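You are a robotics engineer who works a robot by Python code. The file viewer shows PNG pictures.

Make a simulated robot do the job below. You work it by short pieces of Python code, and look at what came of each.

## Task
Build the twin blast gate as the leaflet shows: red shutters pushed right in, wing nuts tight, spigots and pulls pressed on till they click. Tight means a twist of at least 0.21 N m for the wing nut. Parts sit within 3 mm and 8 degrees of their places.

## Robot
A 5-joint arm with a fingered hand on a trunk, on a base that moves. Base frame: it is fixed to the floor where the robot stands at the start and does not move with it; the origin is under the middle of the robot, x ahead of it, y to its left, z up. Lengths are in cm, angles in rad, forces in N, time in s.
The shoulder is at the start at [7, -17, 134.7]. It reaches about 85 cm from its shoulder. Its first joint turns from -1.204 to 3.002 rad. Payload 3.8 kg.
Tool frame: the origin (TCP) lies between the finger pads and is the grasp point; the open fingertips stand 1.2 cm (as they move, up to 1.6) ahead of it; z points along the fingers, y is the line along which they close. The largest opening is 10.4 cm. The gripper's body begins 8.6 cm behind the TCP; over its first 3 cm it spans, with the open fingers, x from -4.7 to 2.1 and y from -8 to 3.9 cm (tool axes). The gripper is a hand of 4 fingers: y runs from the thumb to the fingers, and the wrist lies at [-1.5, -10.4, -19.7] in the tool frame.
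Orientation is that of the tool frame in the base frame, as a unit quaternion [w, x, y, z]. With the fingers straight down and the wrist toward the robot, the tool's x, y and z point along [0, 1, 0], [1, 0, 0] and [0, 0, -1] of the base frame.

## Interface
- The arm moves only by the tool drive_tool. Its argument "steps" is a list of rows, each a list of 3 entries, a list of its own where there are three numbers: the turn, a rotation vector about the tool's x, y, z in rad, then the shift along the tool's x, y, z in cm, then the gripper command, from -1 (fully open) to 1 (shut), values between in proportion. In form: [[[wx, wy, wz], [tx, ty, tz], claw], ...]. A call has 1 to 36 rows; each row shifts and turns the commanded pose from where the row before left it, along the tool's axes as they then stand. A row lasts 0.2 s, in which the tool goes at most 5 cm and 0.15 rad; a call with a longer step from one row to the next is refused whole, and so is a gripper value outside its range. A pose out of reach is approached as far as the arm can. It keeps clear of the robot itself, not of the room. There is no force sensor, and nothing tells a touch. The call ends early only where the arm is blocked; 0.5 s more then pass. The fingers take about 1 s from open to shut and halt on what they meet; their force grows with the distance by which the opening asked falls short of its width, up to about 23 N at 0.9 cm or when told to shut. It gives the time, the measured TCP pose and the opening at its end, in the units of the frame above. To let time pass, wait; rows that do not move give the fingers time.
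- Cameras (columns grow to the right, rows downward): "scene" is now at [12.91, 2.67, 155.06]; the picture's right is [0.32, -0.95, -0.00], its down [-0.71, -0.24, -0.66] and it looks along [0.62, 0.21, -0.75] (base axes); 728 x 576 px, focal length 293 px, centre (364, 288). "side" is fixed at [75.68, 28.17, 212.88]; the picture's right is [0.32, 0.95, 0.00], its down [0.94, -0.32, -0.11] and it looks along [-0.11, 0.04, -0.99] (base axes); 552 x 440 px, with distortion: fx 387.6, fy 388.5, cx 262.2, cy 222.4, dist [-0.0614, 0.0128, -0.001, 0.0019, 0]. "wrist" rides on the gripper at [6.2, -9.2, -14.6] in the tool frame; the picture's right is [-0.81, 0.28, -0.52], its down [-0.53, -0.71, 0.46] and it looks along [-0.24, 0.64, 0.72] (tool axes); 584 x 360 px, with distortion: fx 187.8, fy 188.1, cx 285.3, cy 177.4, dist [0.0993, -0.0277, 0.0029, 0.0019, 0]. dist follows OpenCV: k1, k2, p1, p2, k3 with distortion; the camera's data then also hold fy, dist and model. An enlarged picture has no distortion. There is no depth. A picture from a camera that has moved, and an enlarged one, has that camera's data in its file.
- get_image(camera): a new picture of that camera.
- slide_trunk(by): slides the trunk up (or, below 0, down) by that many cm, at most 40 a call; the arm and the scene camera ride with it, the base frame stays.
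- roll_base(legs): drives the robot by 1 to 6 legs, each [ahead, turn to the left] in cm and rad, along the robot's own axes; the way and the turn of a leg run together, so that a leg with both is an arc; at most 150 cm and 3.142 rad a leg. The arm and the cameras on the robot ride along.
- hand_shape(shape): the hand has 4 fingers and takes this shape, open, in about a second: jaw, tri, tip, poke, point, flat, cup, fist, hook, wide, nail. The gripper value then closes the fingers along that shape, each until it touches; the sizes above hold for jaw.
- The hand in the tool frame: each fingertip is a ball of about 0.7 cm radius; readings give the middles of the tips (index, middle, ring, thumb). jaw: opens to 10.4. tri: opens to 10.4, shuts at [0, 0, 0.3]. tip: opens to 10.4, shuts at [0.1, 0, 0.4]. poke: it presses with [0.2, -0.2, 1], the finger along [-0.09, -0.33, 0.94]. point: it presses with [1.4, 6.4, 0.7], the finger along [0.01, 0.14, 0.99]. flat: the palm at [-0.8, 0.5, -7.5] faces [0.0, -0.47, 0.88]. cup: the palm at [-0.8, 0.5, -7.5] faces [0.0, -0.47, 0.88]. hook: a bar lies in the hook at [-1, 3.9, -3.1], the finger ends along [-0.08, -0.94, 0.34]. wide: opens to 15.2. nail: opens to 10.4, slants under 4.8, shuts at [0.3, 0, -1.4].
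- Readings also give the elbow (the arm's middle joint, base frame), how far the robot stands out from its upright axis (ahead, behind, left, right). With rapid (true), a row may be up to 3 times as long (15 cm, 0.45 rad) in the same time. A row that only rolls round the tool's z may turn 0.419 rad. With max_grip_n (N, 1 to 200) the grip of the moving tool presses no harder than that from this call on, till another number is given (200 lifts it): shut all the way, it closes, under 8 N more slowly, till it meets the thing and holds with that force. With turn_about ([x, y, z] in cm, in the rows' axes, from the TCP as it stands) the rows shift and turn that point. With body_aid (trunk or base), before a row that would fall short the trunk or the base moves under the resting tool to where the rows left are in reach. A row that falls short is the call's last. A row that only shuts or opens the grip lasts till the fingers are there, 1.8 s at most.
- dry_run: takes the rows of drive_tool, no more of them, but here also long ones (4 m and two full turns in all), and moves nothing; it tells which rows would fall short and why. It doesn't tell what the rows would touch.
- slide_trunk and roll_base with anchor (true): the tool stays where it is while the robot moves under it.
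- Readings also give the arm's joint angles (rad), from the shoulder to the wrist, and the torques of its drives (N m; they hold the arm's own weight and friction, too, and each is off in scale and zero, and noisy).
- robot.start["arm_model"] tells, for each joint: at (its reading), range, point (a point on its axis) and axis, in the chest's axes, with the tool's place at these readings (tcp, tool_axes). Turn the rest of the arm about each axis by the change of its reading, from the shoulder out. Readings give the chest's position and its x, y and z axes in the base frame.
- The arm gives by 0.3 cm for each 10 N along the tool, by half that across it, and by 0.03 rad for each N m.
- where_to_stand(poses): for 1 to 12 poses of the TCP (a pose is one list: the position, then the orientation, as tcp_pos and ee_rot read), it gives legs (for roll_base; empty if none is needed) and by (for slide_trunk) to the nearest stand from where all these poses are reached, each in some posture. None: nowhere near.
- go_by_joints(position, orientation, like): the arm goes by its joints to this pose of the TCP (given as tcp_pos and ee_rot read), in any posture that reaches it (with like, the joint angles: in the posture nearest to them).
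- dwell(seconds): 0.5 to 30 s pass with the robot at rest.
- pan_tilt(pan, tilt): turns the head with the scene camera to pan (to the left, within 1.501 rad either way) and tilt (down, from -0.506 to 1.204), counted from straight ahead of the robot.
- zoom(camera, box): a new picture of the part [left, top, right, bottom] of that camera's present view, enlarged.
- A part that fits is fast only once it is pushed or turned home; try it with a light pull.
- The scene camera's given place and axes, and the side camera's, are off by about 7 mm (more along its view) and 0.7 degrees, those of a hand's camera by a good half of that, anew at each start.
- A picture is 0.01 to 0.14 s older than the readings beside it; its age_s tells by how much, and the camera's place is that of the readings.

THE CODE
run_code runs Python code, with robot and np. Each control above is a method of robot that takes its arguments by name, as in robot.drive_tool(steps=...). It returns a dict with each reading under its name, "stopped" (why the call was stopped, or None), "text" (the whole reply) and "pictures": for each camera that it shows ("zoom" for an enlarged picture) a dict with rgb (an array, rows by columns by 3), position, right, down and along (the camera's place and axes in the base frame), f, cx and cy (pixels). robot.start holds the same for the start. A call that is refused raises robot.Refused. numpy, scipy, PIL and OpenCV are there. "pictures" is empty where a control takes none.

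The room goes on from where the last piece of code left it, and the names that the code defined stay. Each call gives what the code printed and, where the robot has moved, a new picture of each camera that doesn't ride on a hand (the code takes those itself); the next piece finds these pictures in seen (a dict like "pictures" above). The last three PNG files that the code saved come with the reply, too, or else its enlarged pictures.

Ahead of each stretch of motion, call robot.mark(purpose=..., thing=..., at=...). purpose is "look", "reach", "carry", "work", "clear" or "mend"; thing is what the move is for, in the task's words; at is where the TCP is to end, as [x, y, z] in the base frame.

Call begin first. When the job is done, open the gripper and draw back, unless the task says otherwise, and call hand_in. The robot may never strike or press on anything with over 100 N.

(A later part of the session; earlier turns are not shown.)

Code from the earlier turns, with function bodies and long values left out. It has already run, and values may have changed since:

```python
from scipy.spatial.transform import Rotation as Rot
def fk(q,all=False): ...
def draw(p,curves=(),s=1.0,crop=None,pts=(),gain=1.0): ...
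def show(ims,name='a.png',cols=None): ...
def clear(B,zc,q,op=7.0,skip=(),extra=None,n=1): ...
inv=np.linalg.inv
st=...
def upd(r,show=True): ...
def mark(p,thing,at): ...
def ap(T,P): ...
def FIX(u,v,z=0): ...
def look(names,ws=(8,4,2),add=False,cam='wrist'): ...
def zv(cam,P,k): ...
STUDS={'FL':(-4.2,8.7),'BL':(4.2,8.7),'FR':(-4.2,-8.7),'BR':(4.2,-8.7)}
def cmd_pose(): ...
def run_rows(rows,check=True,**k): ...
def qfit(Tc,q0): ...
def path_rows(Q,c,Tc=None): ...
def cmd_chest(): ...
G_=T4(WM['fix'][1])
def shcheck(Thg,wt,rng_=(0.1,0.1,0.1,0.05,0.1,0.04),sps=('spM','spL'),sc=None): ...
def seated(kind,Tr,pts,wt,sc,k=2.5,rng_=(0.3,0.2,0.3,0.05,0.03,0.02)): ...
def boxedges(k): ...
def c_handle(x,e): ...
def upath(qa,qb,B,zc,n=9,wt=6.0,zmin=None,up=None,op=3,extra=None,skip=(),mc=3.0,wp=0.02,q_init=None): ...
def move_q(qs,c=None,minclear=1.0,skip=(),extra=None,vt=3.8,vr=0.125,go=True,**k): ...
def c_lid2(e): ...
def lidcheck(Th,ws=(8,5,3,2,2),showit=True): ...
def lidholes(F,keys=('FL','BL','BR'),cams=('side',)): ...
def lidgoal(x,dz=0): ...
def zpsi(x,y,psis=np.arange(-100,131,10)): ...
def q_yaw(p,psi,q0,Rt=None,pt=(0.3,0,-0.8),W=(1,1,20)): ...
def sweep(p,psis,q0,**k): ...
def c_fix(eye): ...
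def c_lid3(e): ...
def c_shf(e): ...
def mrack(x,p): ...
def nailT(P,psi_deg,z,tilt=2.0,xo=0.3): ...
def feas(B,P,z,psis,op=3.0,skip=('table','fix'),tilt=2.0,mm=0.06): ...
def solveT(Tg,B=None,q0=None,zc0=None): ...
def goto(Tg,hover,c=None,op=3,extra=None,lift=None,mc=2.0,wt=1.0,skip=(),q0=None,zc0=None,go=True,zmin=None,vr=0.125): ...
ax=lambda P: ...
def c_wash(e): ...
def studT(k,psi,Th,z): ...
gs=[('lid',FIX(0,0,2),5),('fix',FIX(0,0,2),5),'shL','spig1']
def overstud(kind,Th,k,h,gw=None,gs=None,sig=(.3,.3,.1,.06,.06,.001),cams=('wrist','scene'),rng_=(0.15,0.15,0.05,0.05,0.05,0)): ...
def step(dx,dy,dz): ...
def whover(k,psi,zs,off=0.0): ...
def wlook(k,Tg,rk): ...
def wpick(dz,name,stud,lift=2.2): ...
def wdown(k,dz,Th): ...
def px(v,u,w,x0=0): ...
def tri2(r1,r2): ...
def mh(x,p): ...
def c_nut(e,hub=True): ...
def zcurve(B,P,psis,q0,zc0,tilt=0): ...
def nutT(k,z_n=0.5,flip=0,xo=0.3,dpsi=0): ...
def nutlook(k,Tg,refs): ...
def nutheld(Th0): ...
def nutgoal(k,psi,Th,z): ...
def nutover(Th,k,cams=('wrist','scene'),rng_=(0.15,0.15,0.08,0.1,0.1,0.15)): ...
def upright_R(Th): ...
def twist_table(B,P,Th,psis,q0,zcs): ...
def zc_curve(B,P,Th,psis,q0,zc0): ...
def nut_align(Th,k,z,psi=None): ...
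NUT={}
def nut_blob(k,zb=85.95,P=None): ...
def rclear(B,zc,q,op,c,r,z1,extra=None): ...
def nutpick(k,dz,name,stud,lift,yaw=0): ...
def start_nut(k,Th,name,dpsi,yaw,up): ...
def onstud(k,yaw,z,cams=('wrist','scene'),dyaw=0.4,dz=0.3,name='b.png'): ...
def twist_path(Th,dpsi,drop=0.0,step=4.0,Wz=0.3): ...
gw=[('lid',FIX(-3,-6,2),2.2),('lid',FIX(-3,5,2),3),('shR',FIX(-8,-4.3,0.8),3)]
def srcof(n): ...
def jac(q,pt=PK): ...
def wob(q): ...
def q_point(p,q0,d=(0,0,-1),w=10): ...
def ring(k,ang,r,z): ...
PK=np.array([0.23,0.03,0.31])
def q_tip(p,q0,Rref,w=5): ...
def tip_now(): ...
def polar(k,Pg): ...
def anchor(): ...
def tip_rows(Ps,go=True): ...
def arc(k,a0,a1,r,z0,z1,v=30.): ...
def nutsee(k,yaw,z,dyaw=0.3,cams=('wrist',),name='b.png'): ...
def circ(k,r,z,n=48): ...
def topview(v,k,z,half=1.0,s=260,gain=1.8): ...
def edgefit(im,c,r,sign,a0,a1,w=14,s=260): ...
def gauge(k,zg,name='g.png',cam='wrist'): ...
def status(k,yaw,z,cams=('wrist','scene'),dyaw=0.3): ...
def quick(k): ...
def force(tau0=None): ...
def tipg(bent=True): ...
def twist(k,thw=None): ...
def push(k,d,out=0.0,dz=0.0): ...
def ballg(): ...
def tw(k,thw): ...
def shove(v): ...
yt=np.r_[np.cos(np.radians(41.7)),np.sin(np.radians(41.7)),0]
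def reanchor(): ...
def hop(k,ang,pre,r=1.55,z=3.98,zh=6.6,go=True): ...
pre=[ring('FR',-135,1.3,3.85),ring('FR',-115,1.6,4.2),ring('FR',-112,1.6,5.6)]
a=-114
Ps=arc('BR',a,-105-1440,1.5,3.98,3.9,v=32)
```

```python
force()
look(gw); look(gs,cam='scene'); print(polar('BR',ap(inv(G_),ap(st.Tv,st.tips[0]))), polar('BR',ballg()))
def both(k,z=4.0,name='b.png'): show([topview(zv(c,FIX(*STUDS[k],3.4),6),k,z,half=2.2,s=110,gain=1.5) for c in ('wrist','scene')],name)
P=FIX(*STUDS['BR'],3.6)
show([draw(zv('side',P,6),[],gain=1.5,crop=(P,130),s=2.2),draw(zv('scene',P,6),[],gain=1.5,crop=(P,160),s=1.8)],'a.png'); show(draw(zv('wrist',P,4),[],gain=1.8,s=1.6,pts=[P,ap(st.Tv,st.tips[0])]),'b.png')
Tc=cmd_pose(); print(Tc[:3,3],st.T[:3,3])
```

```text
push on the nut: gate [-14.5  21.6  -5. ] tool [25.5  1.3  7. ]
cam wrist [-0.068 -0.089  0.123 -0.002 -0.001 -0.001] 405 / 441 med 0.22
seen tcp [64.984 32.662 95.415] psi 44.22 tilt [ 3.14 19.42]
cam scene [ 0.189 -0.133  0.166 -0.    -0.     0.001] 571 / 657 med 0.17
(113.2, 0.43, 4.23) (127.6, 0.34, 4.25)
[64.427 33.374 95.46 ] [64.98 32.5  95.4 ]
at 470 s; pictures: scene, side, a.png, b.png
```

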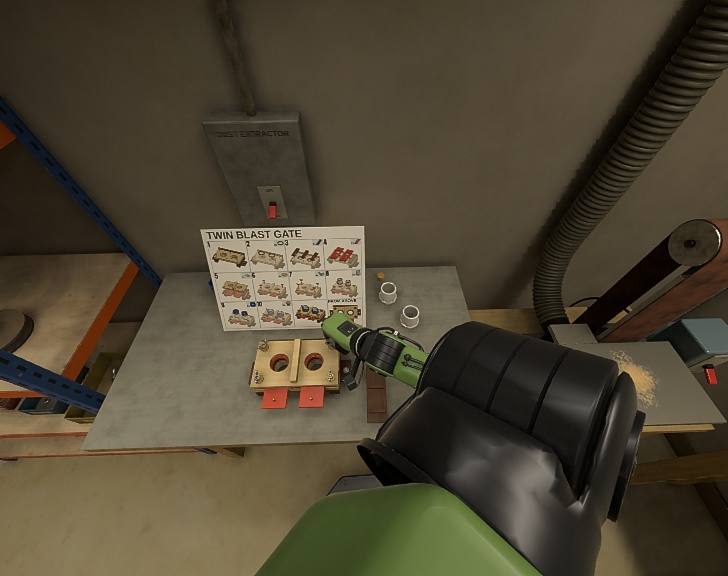

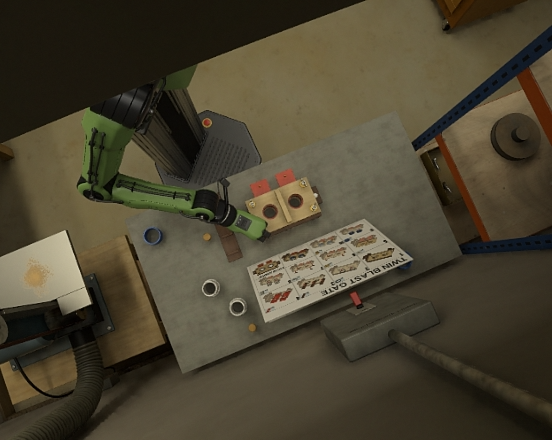

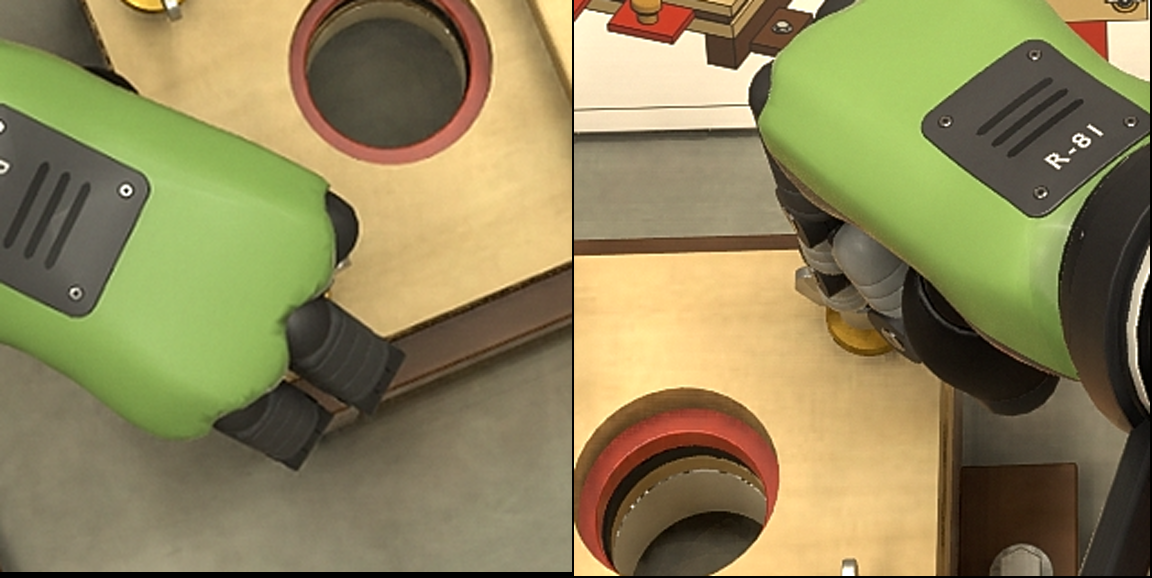

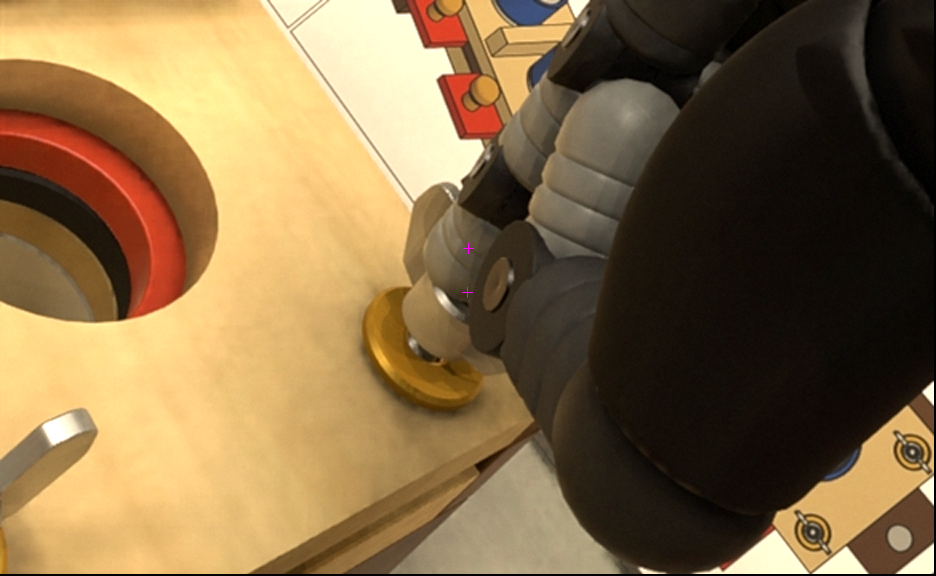

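```python
st.qc=st.q.copy(); st.Pc=ap(inv(st.Ca),ap(fk(st.qc),PK)-st.off); print(polar('BR',ap(inv(G_),st.Pc)))
Ps=[ring('BR',100,0.35,4.45),ring('BR',0,0.05,5.3),ring('BR',-140,0.8,5.9),ring('BR',-140,1.6,5.7)]
mark('mend','back right wing nut',Ps[-1])
tip_rows(Ps)
look(gw); print(polar('BR',tip_now()),st.tips[0]-PK); reanchor(); look(gs,cam='scene'); both('BR',name='c.png')
print(onstud('BR',120,2.75,cams=('wrist',),dyaw=0.4)); show(draw(zv('wrist',FIX(*STUDS['BR'],3.3),6),[],gain=1.8,s=1.6),'a.png')
```

```text
(118.7, 1.35, 4.41)
t471.0 tcp[64.04 31.14 96.83] psi43.18 tilt[ 6.75 19.28] w0.0 B[17.43 19.53] h50.76 zc143.28 q[-0.562  0.628  2.058 -0.504  0.775] tau[0.23 7.58 4.5  0.63 0.1 ]
cam wrist [ 0.012 -0.05  -0.058 -0.001 -0.001  0.001] 492 / 504 med 0.2
seen tcp [64.116 31.25  96.884] psi 43.14 tilt [ 6.87 19.11]
(-136.3, 1.08, 5.73) [-0.09 -0.08  0.01]
cam scene [-0.013 -0.038 -0.032 -0.    -0.    -0.   ] 590 / 661 med 0.15
scores [82, 82, 82, 82, 82, 82]
[-0.    -0.    -0.001  0.    -0.    -0.005] wrist:99/164 med0.44
BR nut z 2.677 gap 0.337 yaw 90.9
(np.float64(2.6770249799821357), np.float64(90.88130409040203))
at 471 s; pictures: scene, side, c.png, b.png, a.png
```

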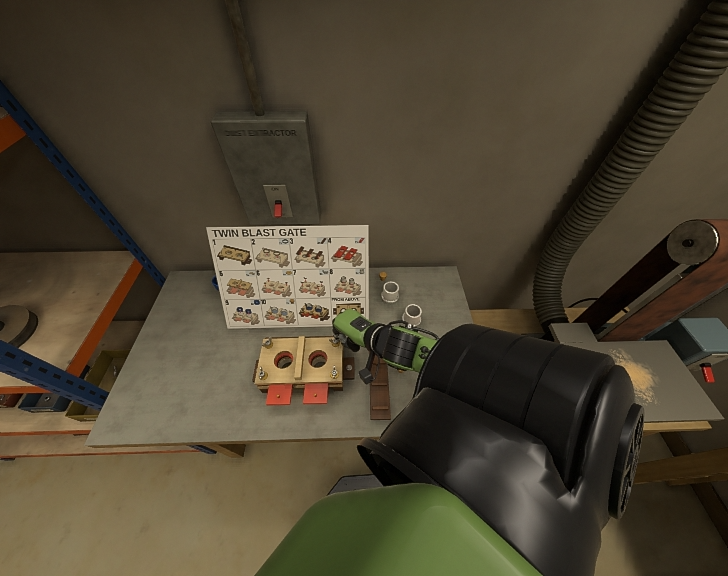

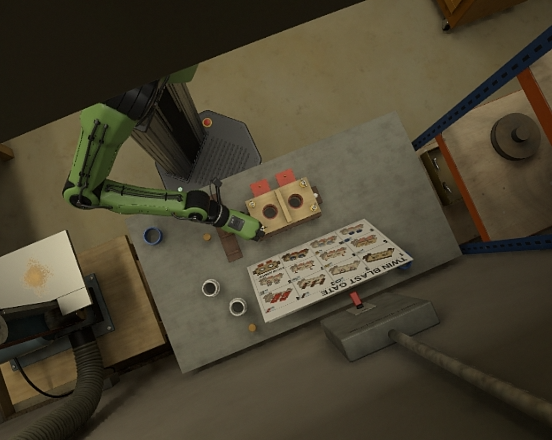

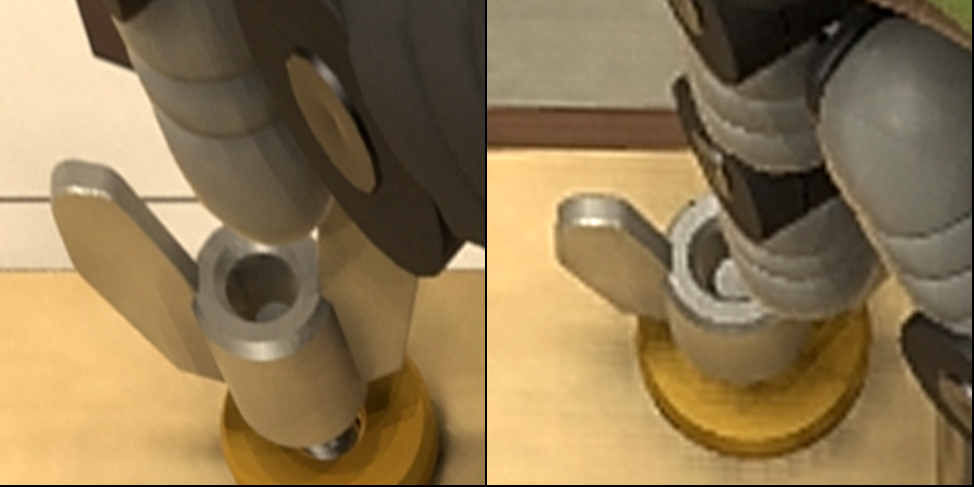

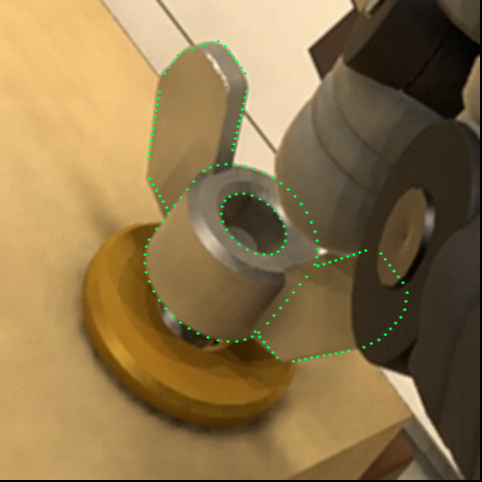

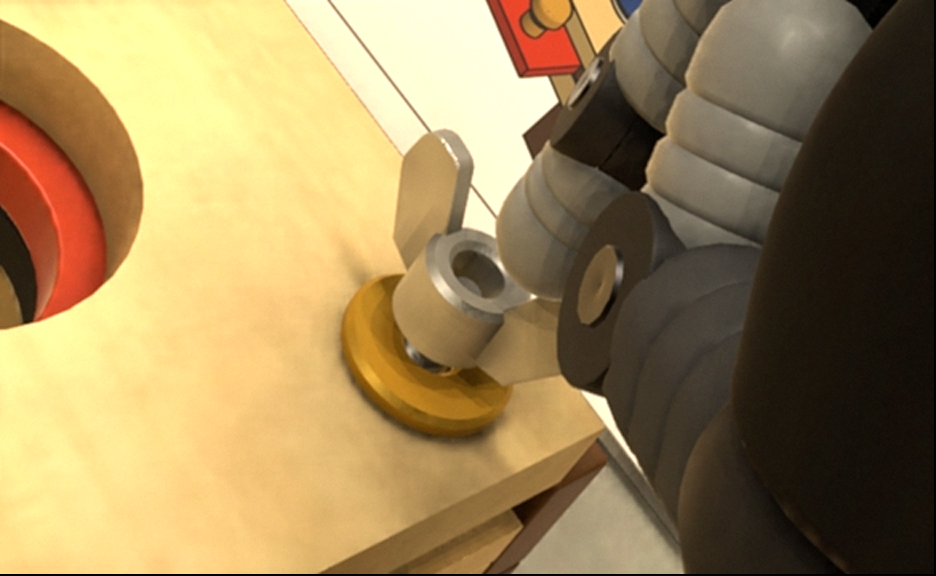

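```python
def softdir():
    d=G_[:3,:3].T@inv(st.Ca)[:3,:3]@st.Rref@np.array([-0.12,0.93,0.33]); d=d[:2]/np.linalg.norm(d[:2]); return d,np.array([-d[1],d[0]])
def ell(k,ang,z,rx=1.7,ry=1.52,lead=0.55):
    y_,x_=softdir(); t=np.radians(ang); u=np.array([np.cos(t),np.sin(t)]); n=np.array([np.sin(t),-np.cos(t)])
    p=rx*(u@x_)*x_+(ry*(u@y_)+lead*(n@y_))*y_; return FIX(*(STUDS[k]+p),z)
def crank(k,a0,a1,z0,z1,v=26.,**kw):
    n=max(int(np.ceil(abs(a1-a0)/v+(0.8 if abs(a1-a0)>90 else 0))),1); w=np.minimum(1,np.minimum(np.arange(n)+1,n-np.arange(n))/1.7); s=np.cumsum(w)/w.sum()
    return [ell(k,a0+(a1-a0)*t,z0+(z1-z0)*t,**kw) for t in s]
print(np.degrees(np.arctan2(*softdir()[0][::-1])))
Ps=[ring('BR',-155,1.6,5.1),ring('BR',-165,1.62,4.3),ring('BR',-178,1.62,3.97)]+crank('BR',-178,-100-720,3.95,3.8)
mark('work','back right wing nut',Ps[-1]); print(len(Ps))
tip_rows(Ps); a=-100; force()
look(gw); print(polar('BR',tip_now()),polar('BR',ap(inv(G_),st.Pc)),st.tips[0]-PK); gauge('BR',2.53,'c.png'); look(gs,cam='scene'); both('BR')
```

```text
35.22777305360708
29
t477.4 tcp[64.21 29.95 94.64] psi43.68 tilt[ 6.41 18.94] w0.0 B[17.42 19.52] h50.73 zc143.28 q[-0.571  0.613  1.983 -0.428  0.754] tau[0.43 7.9  4.95 0.58 0.09]
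   push on the nut: gate [ 6.1 -1.2  1.9] tool [-4.7  4.3 -1.1]
cam wrist [ 0.023  0.025  0.008 -0.003 -0.001  0.002] 488 / 531 med 0.25
seen tcp [64.309 30.069 94.665] psi 43.46 tilt [ 6.55 18.83]
(-109.0, 2.05, 3.51) (-105.5, 1.89, 3.8) [ 0.03 -0.31 -0.07]
stud [258. 261.] top above the stud tip 0.241 bore rim 0.166
cam scene [ 0.001 -0.042 -0.003 -0.    -0.     0.   ] 598 / 666 med 0.14
at 477 s; pictures: scene, side, c.png, b.png
```

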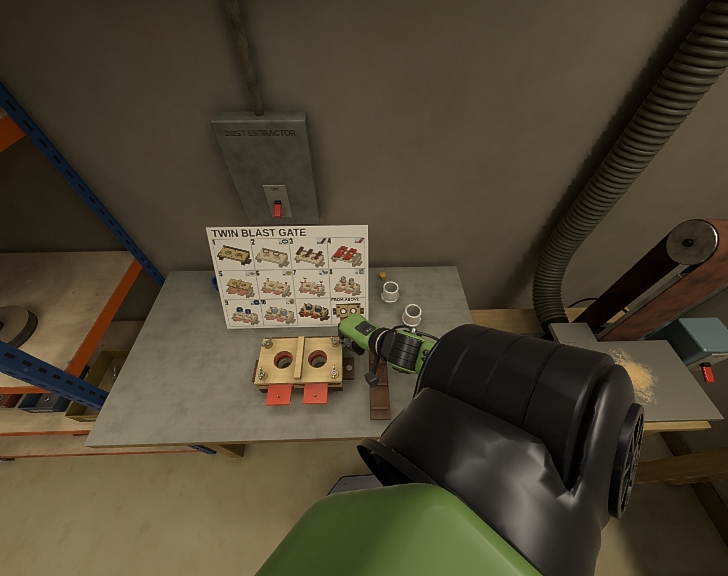

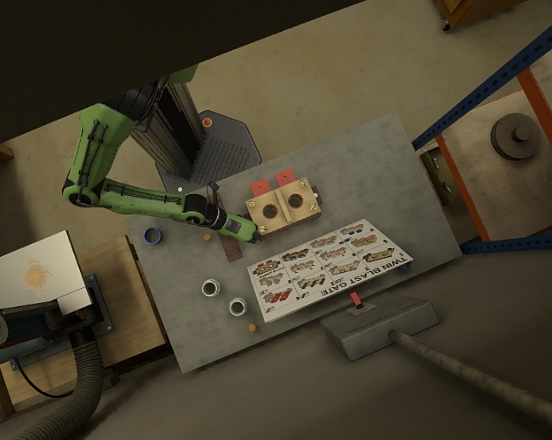

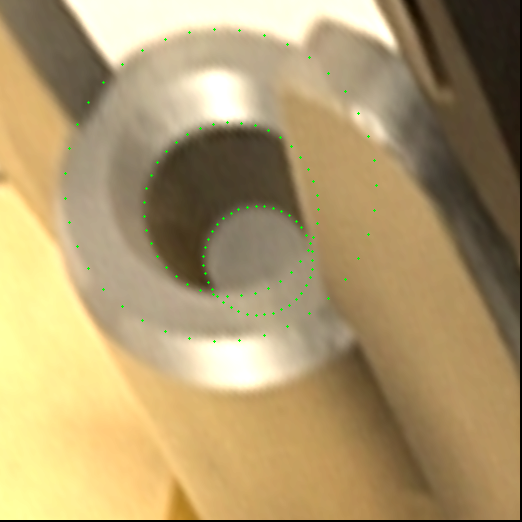

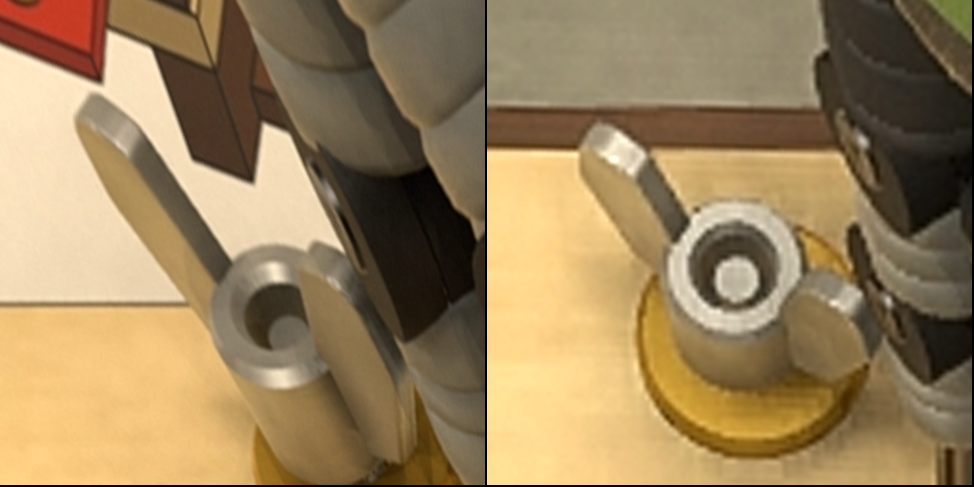

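```python
reanchor()
Ps=crank('BR',a,36-720,3.75,3.7,lead=0.5)
mark('work','back right wing nut',Ps[-1]); tau_b=st.tau.copy()
tip_rows(Ps); force(tau_b)
look(gw); print(polar('BR',tip_now()),polar('BR',ap(inv(G_),st.Pc)),st.tips[0]-PK); gauge('BR',2.38,'c.png'); look(gs,cam='scene'); both('BR')
```

```text
t482.7 tcp[65.92 33.08 95.  ] psi41.94 tilt[ 5.44 20.71] w0.0 B[17.4  19.56] h50.76 zc143.28 q[-0.464  0.524  1.951 -0.48   0.665] tau[1.86 8.21 4.79 0.33 0.03]
   push on the nut: gate [ 2.7 -1.3  0.2] tool [-2.7  1.3  0. ]
cam wrist [-0.054 -0.054 -0.114 -0.002 -0.001 -0.002] 380 / 387 med 0.11
seen tcp [65.909 33.091 95.066] psi 41.82 tilt [ 5.51 20.68]
(40.5, 1.5, 3.91) (36.1, 1.53, 3.7) [-0.01  0.12  0.01]
stud [242. 259.] top above the stud tip 0.129 bore rim -0.044
cam scene [-0.018 -0.032 -0.029 -0.    -0.    -0.   ] 587 / 657 med 0.15
at 483 s; pictures: scene, side, c.png, b.png
```

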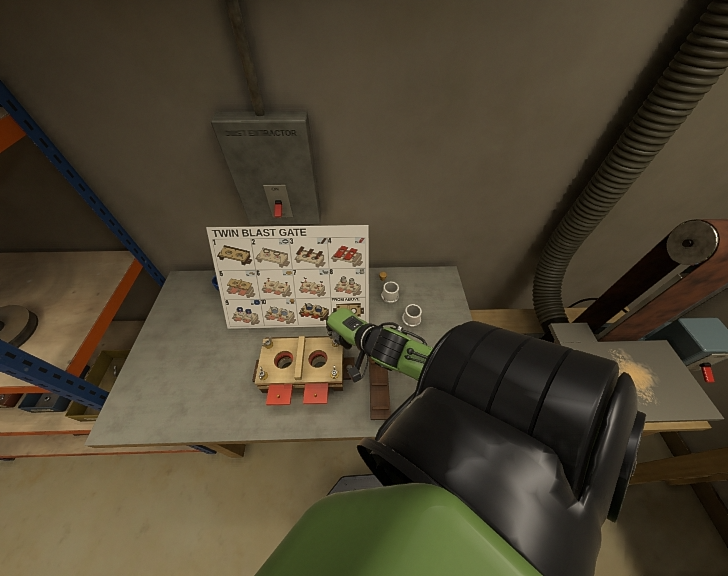

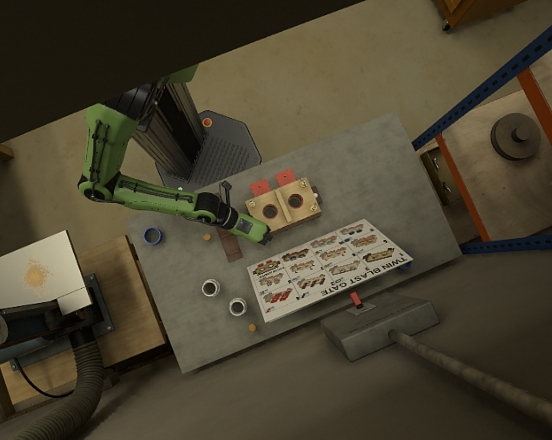

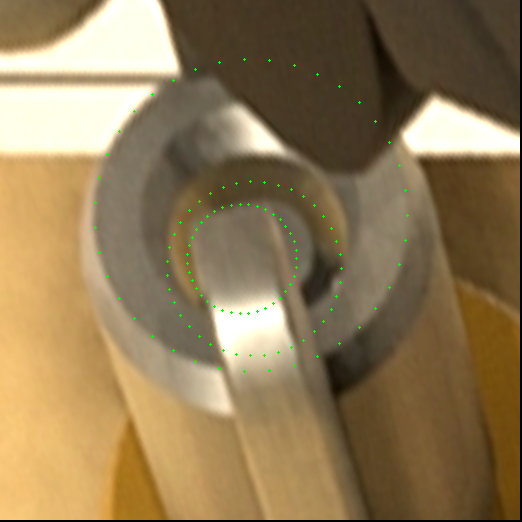

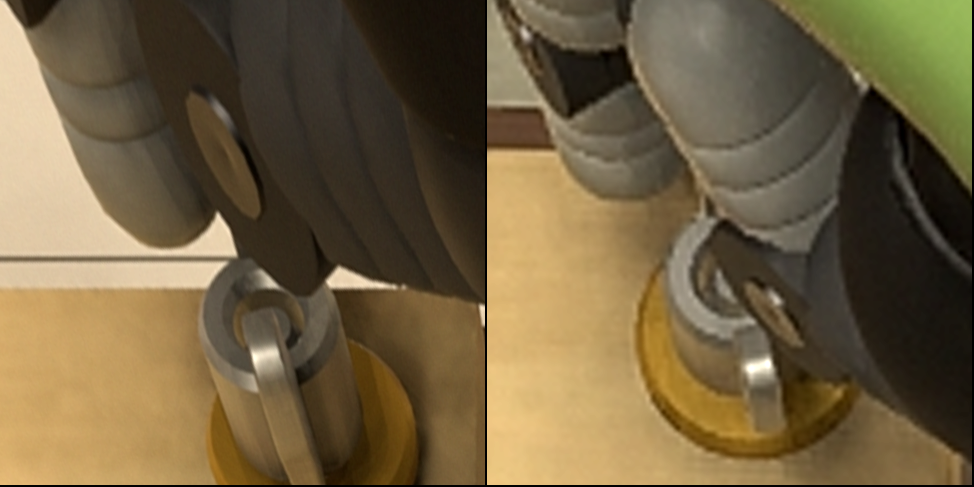

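```python
Ps=crank('BR',36,-95,3.7,3.75,lead=0.45,rx=1.65,ry=1.45)
tip_rows(Ps); a=-95; force(tau_b)
look(gw); print(polar('BR',tip_now()),polar('BR',ap(inv(G_),st.Pc)),st.tips[0]-PK); gauge('BR',2.40,'c.png'); look(gs,cam='scene'); print(onstud('BR',-122,2.4))
```

```text
t484.4 tcp[64.61 30.15 94.83] psi43.32 tilt[ 6.66 19.1 ] w0.0 B[17.4  19.56] h50.73 zc143.28 q[-0.565  0.623  1.981 -0.424  0.77 ] tau[0.45 7.87 5.2  0.52 0.06]
   push on the nut: gate [-0.3 -1.7  1.7] tool [-0.8 -0.7 -2.1]
cam wrist [-0.038 -0.089 -0.006 -0.001 -0.001  0.002] 481 / 527 med 0.23
seen tcp [64.642 30.185 94.942] psi 43.28 tilt [ 6.72 19.11]
(-100.1, 1.87, 3.79) (-100.2, 1.8, 3.75) [ 0.07 -0.64 -0.25]
stud [255. 253.] top above the stud tip 0.093 bore rim 0.01
cam scene [ 0.017 -0.045 -0.013 -0.001 -0.    -0.   ] 596 / 670 med 0.15
scores [160, 160, 160, 160, 159, 159]
[ 0.    -0.    -0.001 -0.    -0.    -0.001] wrist:106/159 med0.49 scene:93/146 med0.62
BR nut z 2.407 gap 0.067 yaw -108.5
(np.float64(2.407304571128307), np.float64(-108.51510100789714))
at 484 s; pictures: scene, side, c.png, b.png
```

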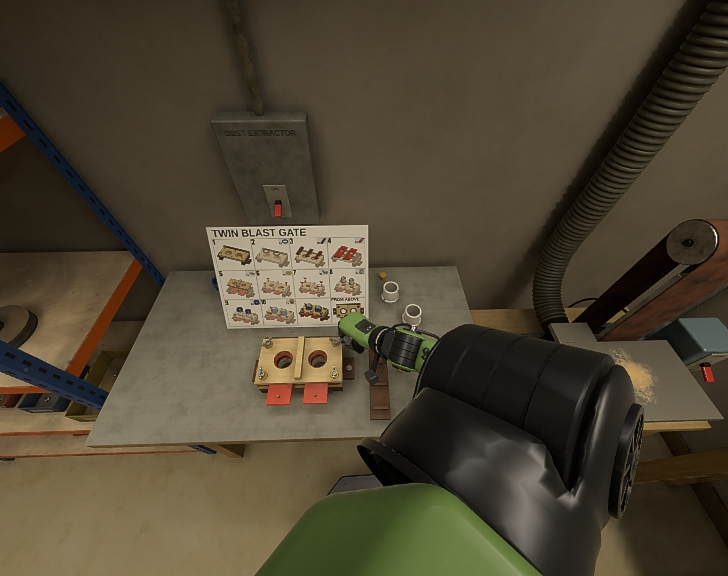

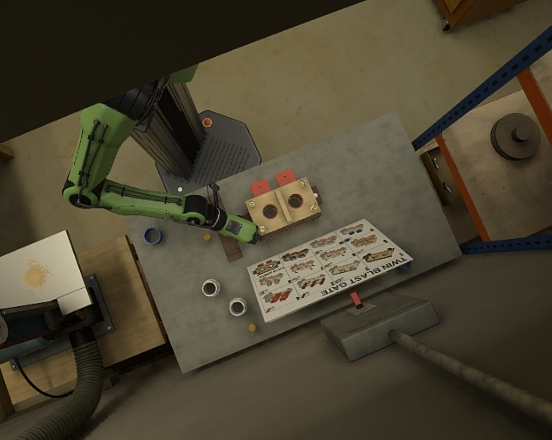

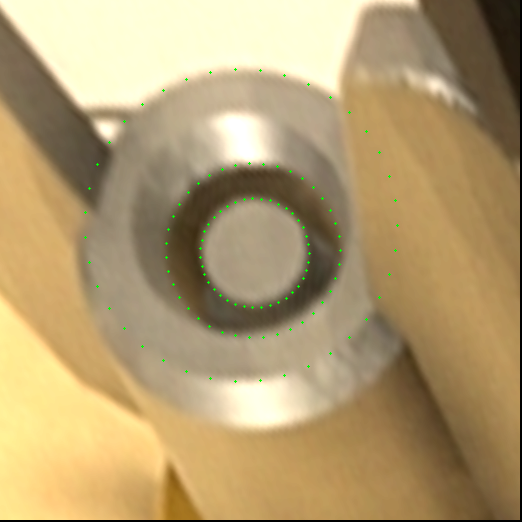

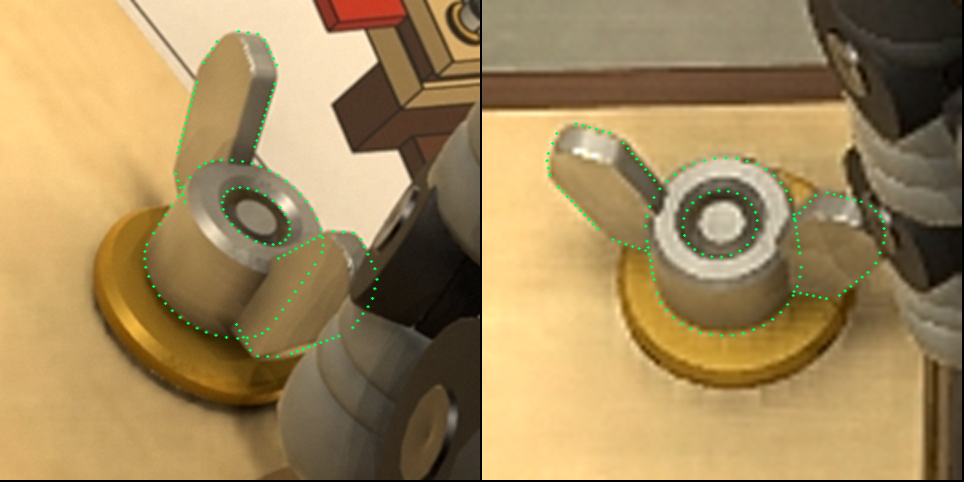

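```python
tip_rows([ring('BR',-80,1.7,3.75),ring('BR',-64,1.62,3.72),ring('BR',-66,1.55,3.72)]+arc('BR',-66,-135,1.45,3.72,3.72,v=20))
force(tau_b); print(polar('BR',ballg()),st.tips[0]-PK)
look(gw); look(gs,cam='scene'); both('BR')
```

```text
t486.3 tcp[63.94 30.99 94.8 ] psi43.51 tilt[ 6.36 19.32] w0.0 B[17.47 19.5 ] h50.74 zc143.28 q[-0.557  0.578  1.995 -0.445  0.717] tau[0.66 7.72 5.75 0.77 0.11]
   push on the nut: gate [-1.  -0.9  2.3] tool [ 0.3 -0.5 -2.6]
(-138.9, 1.5, 3.62) [ 0.07 -0.13  0.02]
cam wrist [-0.005 -0.085 -0.065 -0.003 -0.001 -0.   ] 485 / 508 med 0.21
seen tcp [63.956 30.866 94.885] psi 43.41 tilt [ 6.39 19.33]
cam scene [-0.036 -0.04  -0.037 -0.001 -0.    -0.   ] 588 / 666 med 0.16
at 486 s; pictures: scene, side, b.png
```

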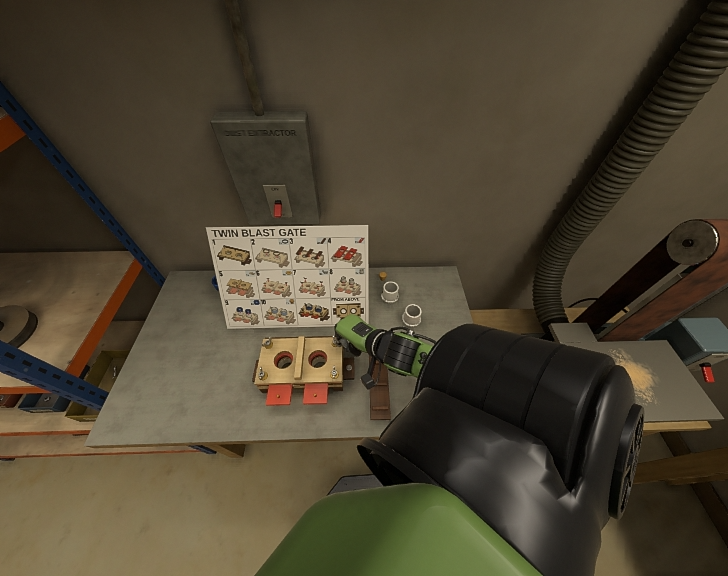

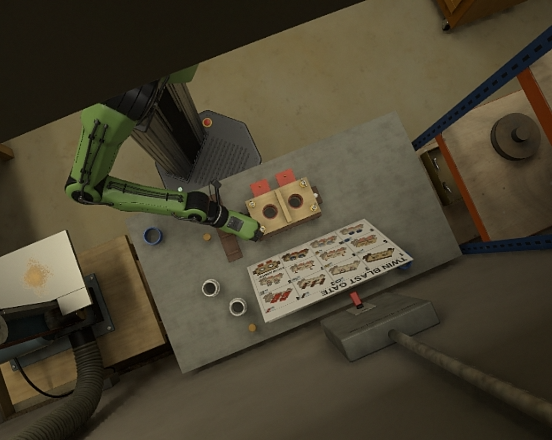

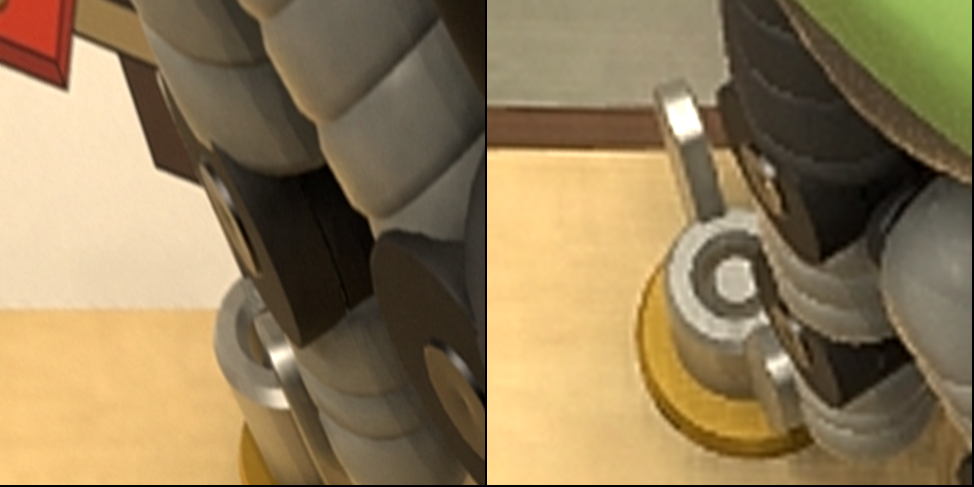

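```python
tip_rows([ell('BR',-150,3.72,rx=1.55,ry=1.4,lead=0.4),ell('BR',-168,3.72,rx=1.55,ry=1.4,lead=0.55)])
force(tau_b); print(polar('BR',ballg()),st.tips[0]-PK)
look(gw); look(gs,cam='scene'); both('BR')
```

```text
t487.2 tcp[63.68 31.43 94.93] psi42.77 tilt[ 6.2  19.18] w0.0 B[17.4  19.62] h50.73 zc143.25 q[-0.539  0.541  2.004 -0.476  0.684] tau[1.61 5.75 7.2  1.36 0.16]
   push on the nut: gate [-2.5  1.8  3.2] tool [ 3.4  0.3 -3. ]
(-156.9, 1.61, 3.8) [ 0.08 -0.26 -0.08]
cam wrist [-0.145 -0.011 -0.148 -0.004 -0.     0.   ] 462 / 480 med 0.14
seen tcp [63.538 31.52  94.954] psi 42.78 tilt [ 6.19 19.11]
cam scene [-0.011 -0.035 -0.019 -0.     0.    -0.   ] 577 / 657 med 0.15
at 487 s; pictures: scene, side, b.png
```

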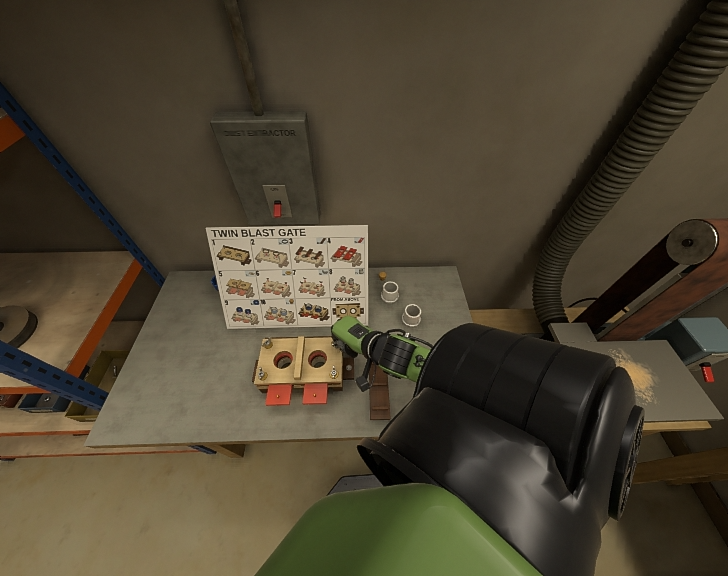

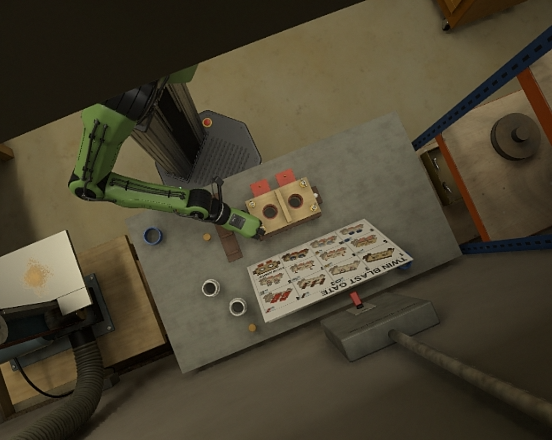

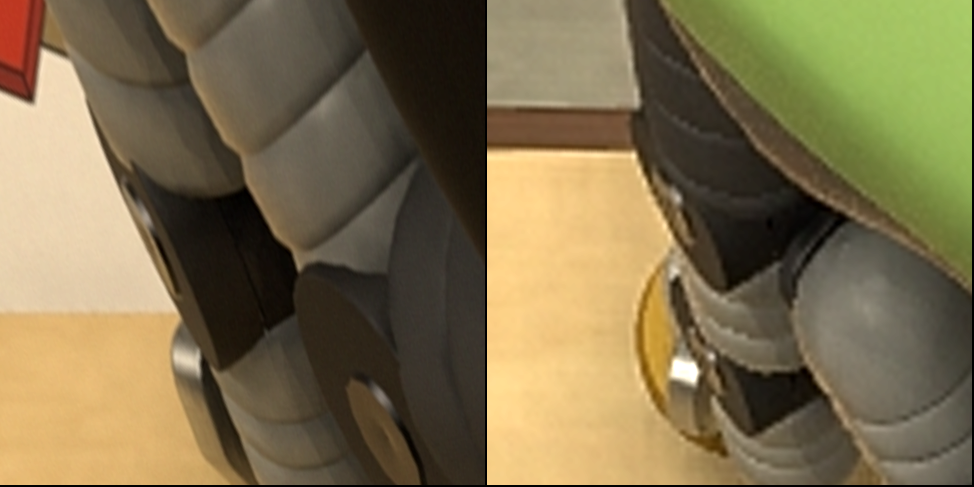

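```python
NUT['BR']=(2.36,163.0)
pre=[ring('BR',-150,1.55,3.85),ring('BR',-140,1.6,4.7),ring('BR',-150,1.5,6.0)]
mark('reach','back left wing nut',ring('BL',-112,1.6,4.02))
Q=hop('BL',-112,pre,r=1.6,z=4.02)
gw=[('lid',FIX(1,5.5,2.0),2.4),('lid',FIX(-3,6,2.0),3)]
look(gw); print(polar('BL',tip_now()),st.tips[0]-PK); reanchor(); tau_b=st.tau.copy()
gauge('BL',2.82,'c.png'); look(gs,cam='scene'); print(onstud('BL',-36,2.8))
print(onstud('BR',163,2.36,name='a.png'))
```

```text
clear (0.6734370931665394, 'nutBR') rows 14
t490.3 tcp[63.37 47.84 95.53] psi42.51 tilt[ 6.12 19.45] w0.0 B[17.42 19.7 ] h50.75 zc143.31 q[-0.124  0.072  1.838 -0.717  0.213] tau[4.77 0.63 5.9  0.73 0.03]
cam wrist [ 0.069 -0.033 -0.158 -0.     0.001 -0.001] 262 / 267 med 0.09
seen tcp [63.366 47.925 95.738] psi 42.3 tilt [ 6.19 19.45]
(-106.9, 1.52, 4.58) [ 0.   -0.01 -0.02]
stud [256. 254.] top above the stud tip 0.504 bore rim 0.422
cam scene [ 0.    -0.018 -0.025 -0.    -0.     0.   ] 413 / 517 med 0.2
scores [134, 133, 133, 133, 132, 132]
[ 0.001 -0.001  0.    -0.    -0.    -0.002] wrist:83/162 med0.68 scene:85/149 med0.56
BL nut z 2.775 gap 0.435 yaw -35.4
(np.float64(2.775082830780377), np.float64(-35.404693855932074))
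scores [52, 51, 51, 51, 51, 50]
[-0.     0.     0.044 -0.    -0.    -0.005] wrist:0/153 med9.00 scene:64/146 med0.80
BR nut z 2.103 gap -0.237 yaw 164.2
(np.float64(2.1027534638530625), np.float64(164.18008691404532))
at 490 s; pictures: scene, side, c.png, b.png, a.png
```

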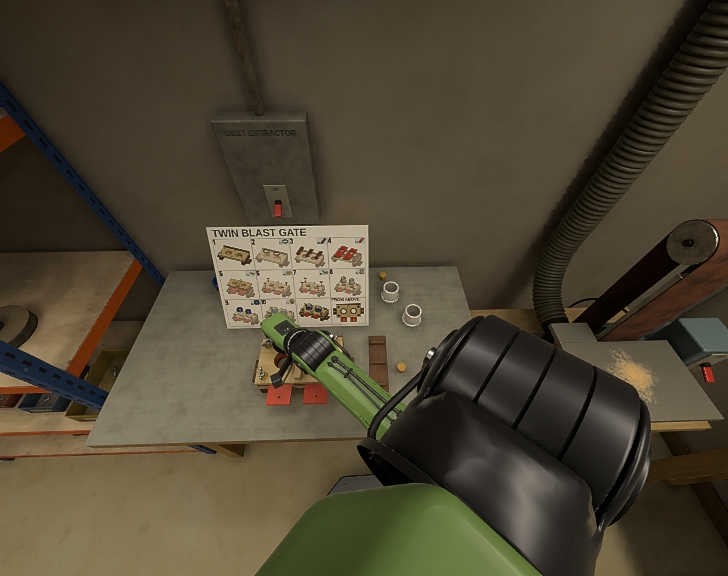

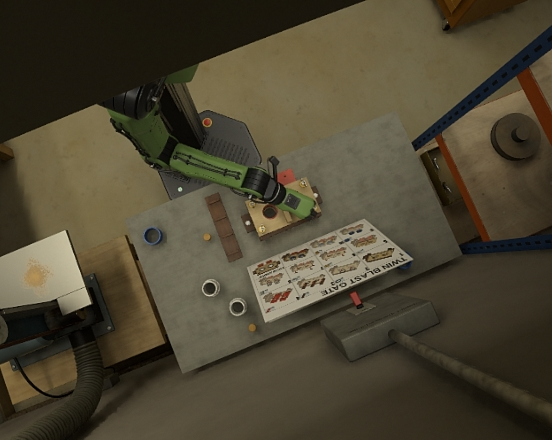

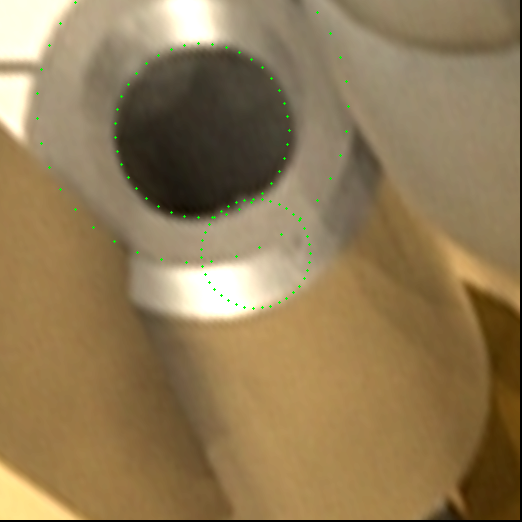

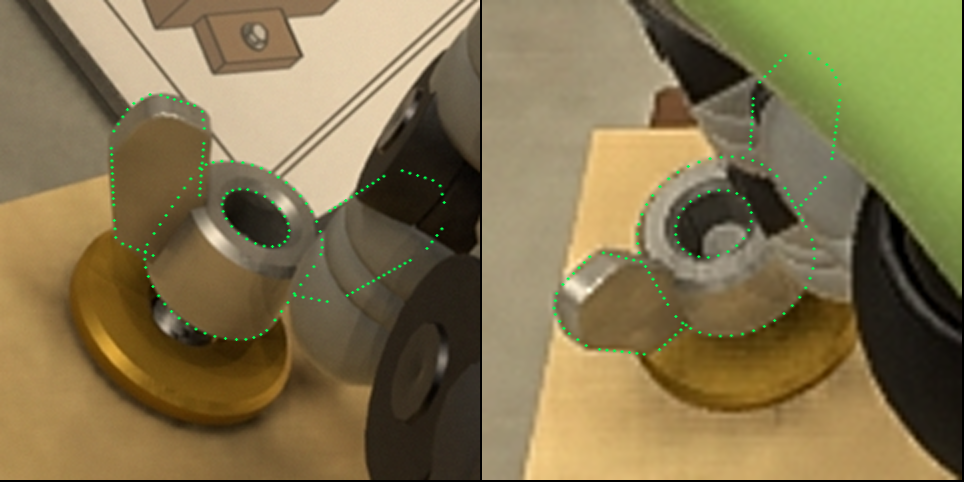

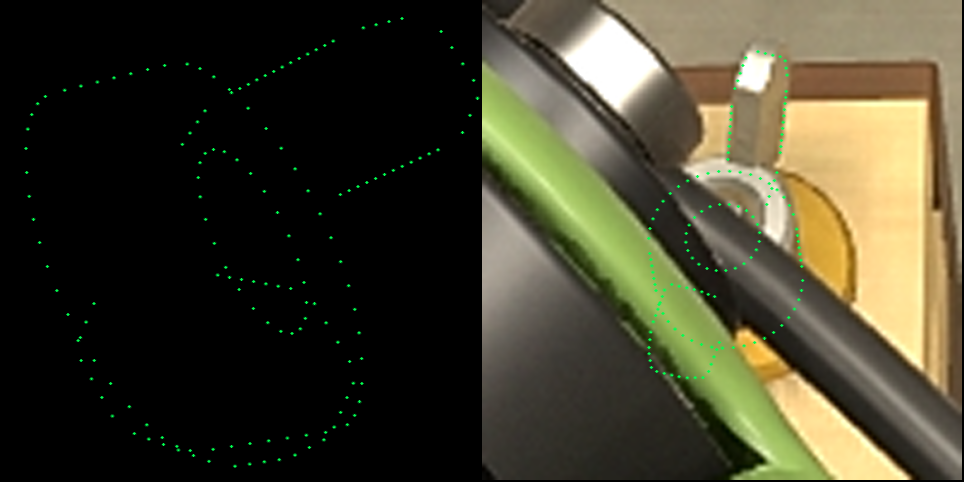

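```python
NUT['BR']=(2.36,164.0)
def resync():
    Tc=cmd_chest(); qc,off=qfit(Tc,st.q); print('chain vs commanded',(qc-st.qc).round(3),'off manifold',round(off,3)); st.qc=qc
resync(); reanchor(); st.off=st.off+np.array([0,0,0.1]); st.Pc=st.Pc-[0,0,0.1]
Ps=[ring('BL',-118,1.58,4.2),ring('BL',-135,1.6,4.0)]+crank('BL',-135,-105-1080,4.0,3.8,ry=1.38,lead=0.55)
mark('work','back left wing nut',Ps[-1]); print(len(Ps))
def runchunks(Ps,k,n=15):
    # one turn a call, so that a caught finger is noticed at once
    for i in range(0,len(Ps),36): tip_rows(Ps[i:i+36])
tip_rows(Ps); a=-105; force(tau_b)
look(gw); print(polar('BL',tip_now()),polar('BL',ap(inv(G_),st.Pc)),st.tips[0]-PK); gauge('BL',2.53,'c.png'); look(gs,cam='scene'); both('BL')
```

```text
chain vs commanded [ 0.001  0.004 -0.006  0.018  0.024] off manifold 0.167
44
t498.0 tcp[63.66 51.15 95.26] psi44.04 tilt[ 5.93 18.79] w0.0 B[17.37 19.68] h50.75 zc143.31 q[-0.035  0.019  1.744 -0.724  0.147] tau[6.85 0.96 6.11 0.83 0.1 ]
t500.1 tcp[63.33 47.74 94.93] psi43.27 tilt[ 5.27 18.85] w0.0 B[17.36 19.54] h50.72 zc143.18 q[-0.126  0.068  1.826 -0.716  0.192] tau[ 4.23 -1.4   5.91  0.65  0.12]
   push on the nut: gate [-3.4  1.8  0. ] tool [ 3.6 -1.3 -0.1]
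cam wrist [-0.074 -0.026 -0.015 -0.     0.     0.   ] 272 / 281 med 0.08
seen tcp [63.228 47.67  95.026] psi 43.26 tilt [ 5.2  18.91]
(-109.3, 1.81, 3.86) (-107.3, 1.79, 3.8) [ 0.05 -0.17 -0.09]
stud [256. 246.] top above the stud tip 0.236 bore rim 0.163
cam scene [-0.009 -0.023 -0.033 -0.    -0.    -0.   ] 415 / 525 med 0.19
at 500 s; pictures: scene, side, c.png, b.png
```

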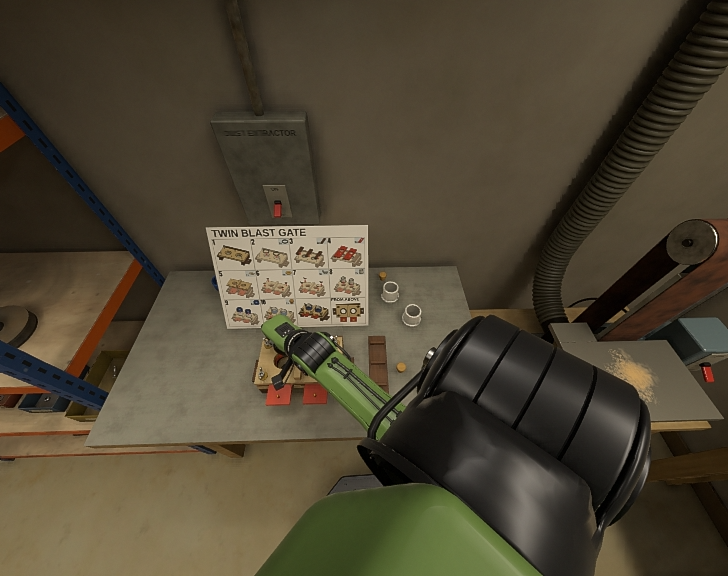

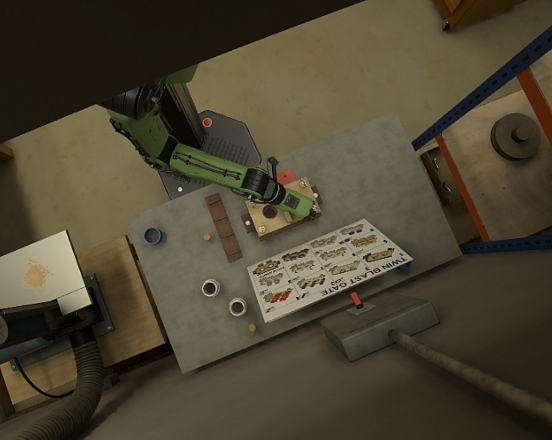

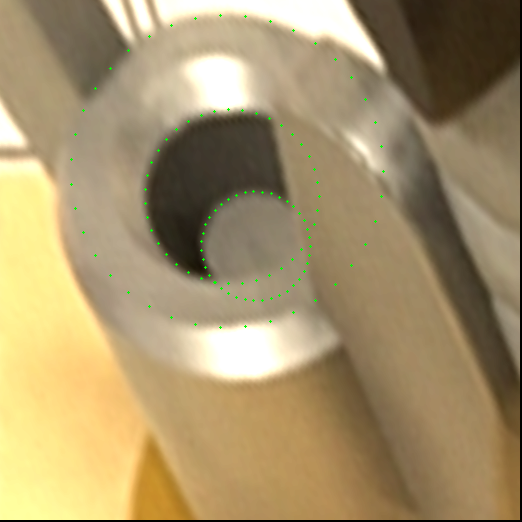

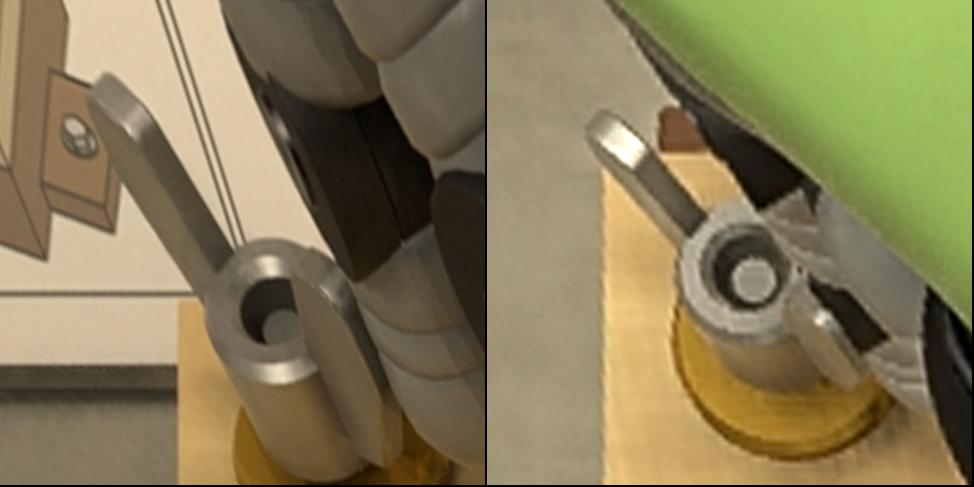

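```python
Ps=crank('BL',a,18-720,3.8,3.7,ry=1.38,lead=0.5)
mark('work','back left wing nut',Ps[-1])
tip_rows(Ps); force(tau_b)
look(gw); print(polar('BL',tip_now()),polar('BL',ap(inv(G_),st.Pc)),st.tips[0]-PK); gauge('BL',2.38,'c.png'); look(gs,cam='scene'); both('BL')
```

```text
t505.4 tcp[64.74 49.92 94.88] psi43.55 tilt[ 5.06 19.05] w0.0 B[17.4  19.84] h50.77 zc143.29 q[-0.052  0.059  1.749 -0.709  0.176] tau[ 4.86  4.05  5.67  0.62 -0.09]
   push on the nut: gate [ 3.9 -3.8 -0.1] tool [-5.5  0.5 -0.2]
cam wrist [-0.088  0.06  -0.046 -0.001  0.     0.001] 242 / 253 med 0.1
seen tcp [64.671 49.955 95.024] psi 43.56 tilt [ 4.98 19.13]
(25.7, 1.1, 3.86) (12.2, 1.28, 3.7) [0.   0.27 0.1 ]
stud [258. 249.] top above the stud tip 0.069 bore rim -0.009
cam scene [-0.039 -0.026 -0.025 -0.     0.    -0.   ] 417 / 525 med 0.19
at 505 s; pictures: scene, side, c.png, b.png
```

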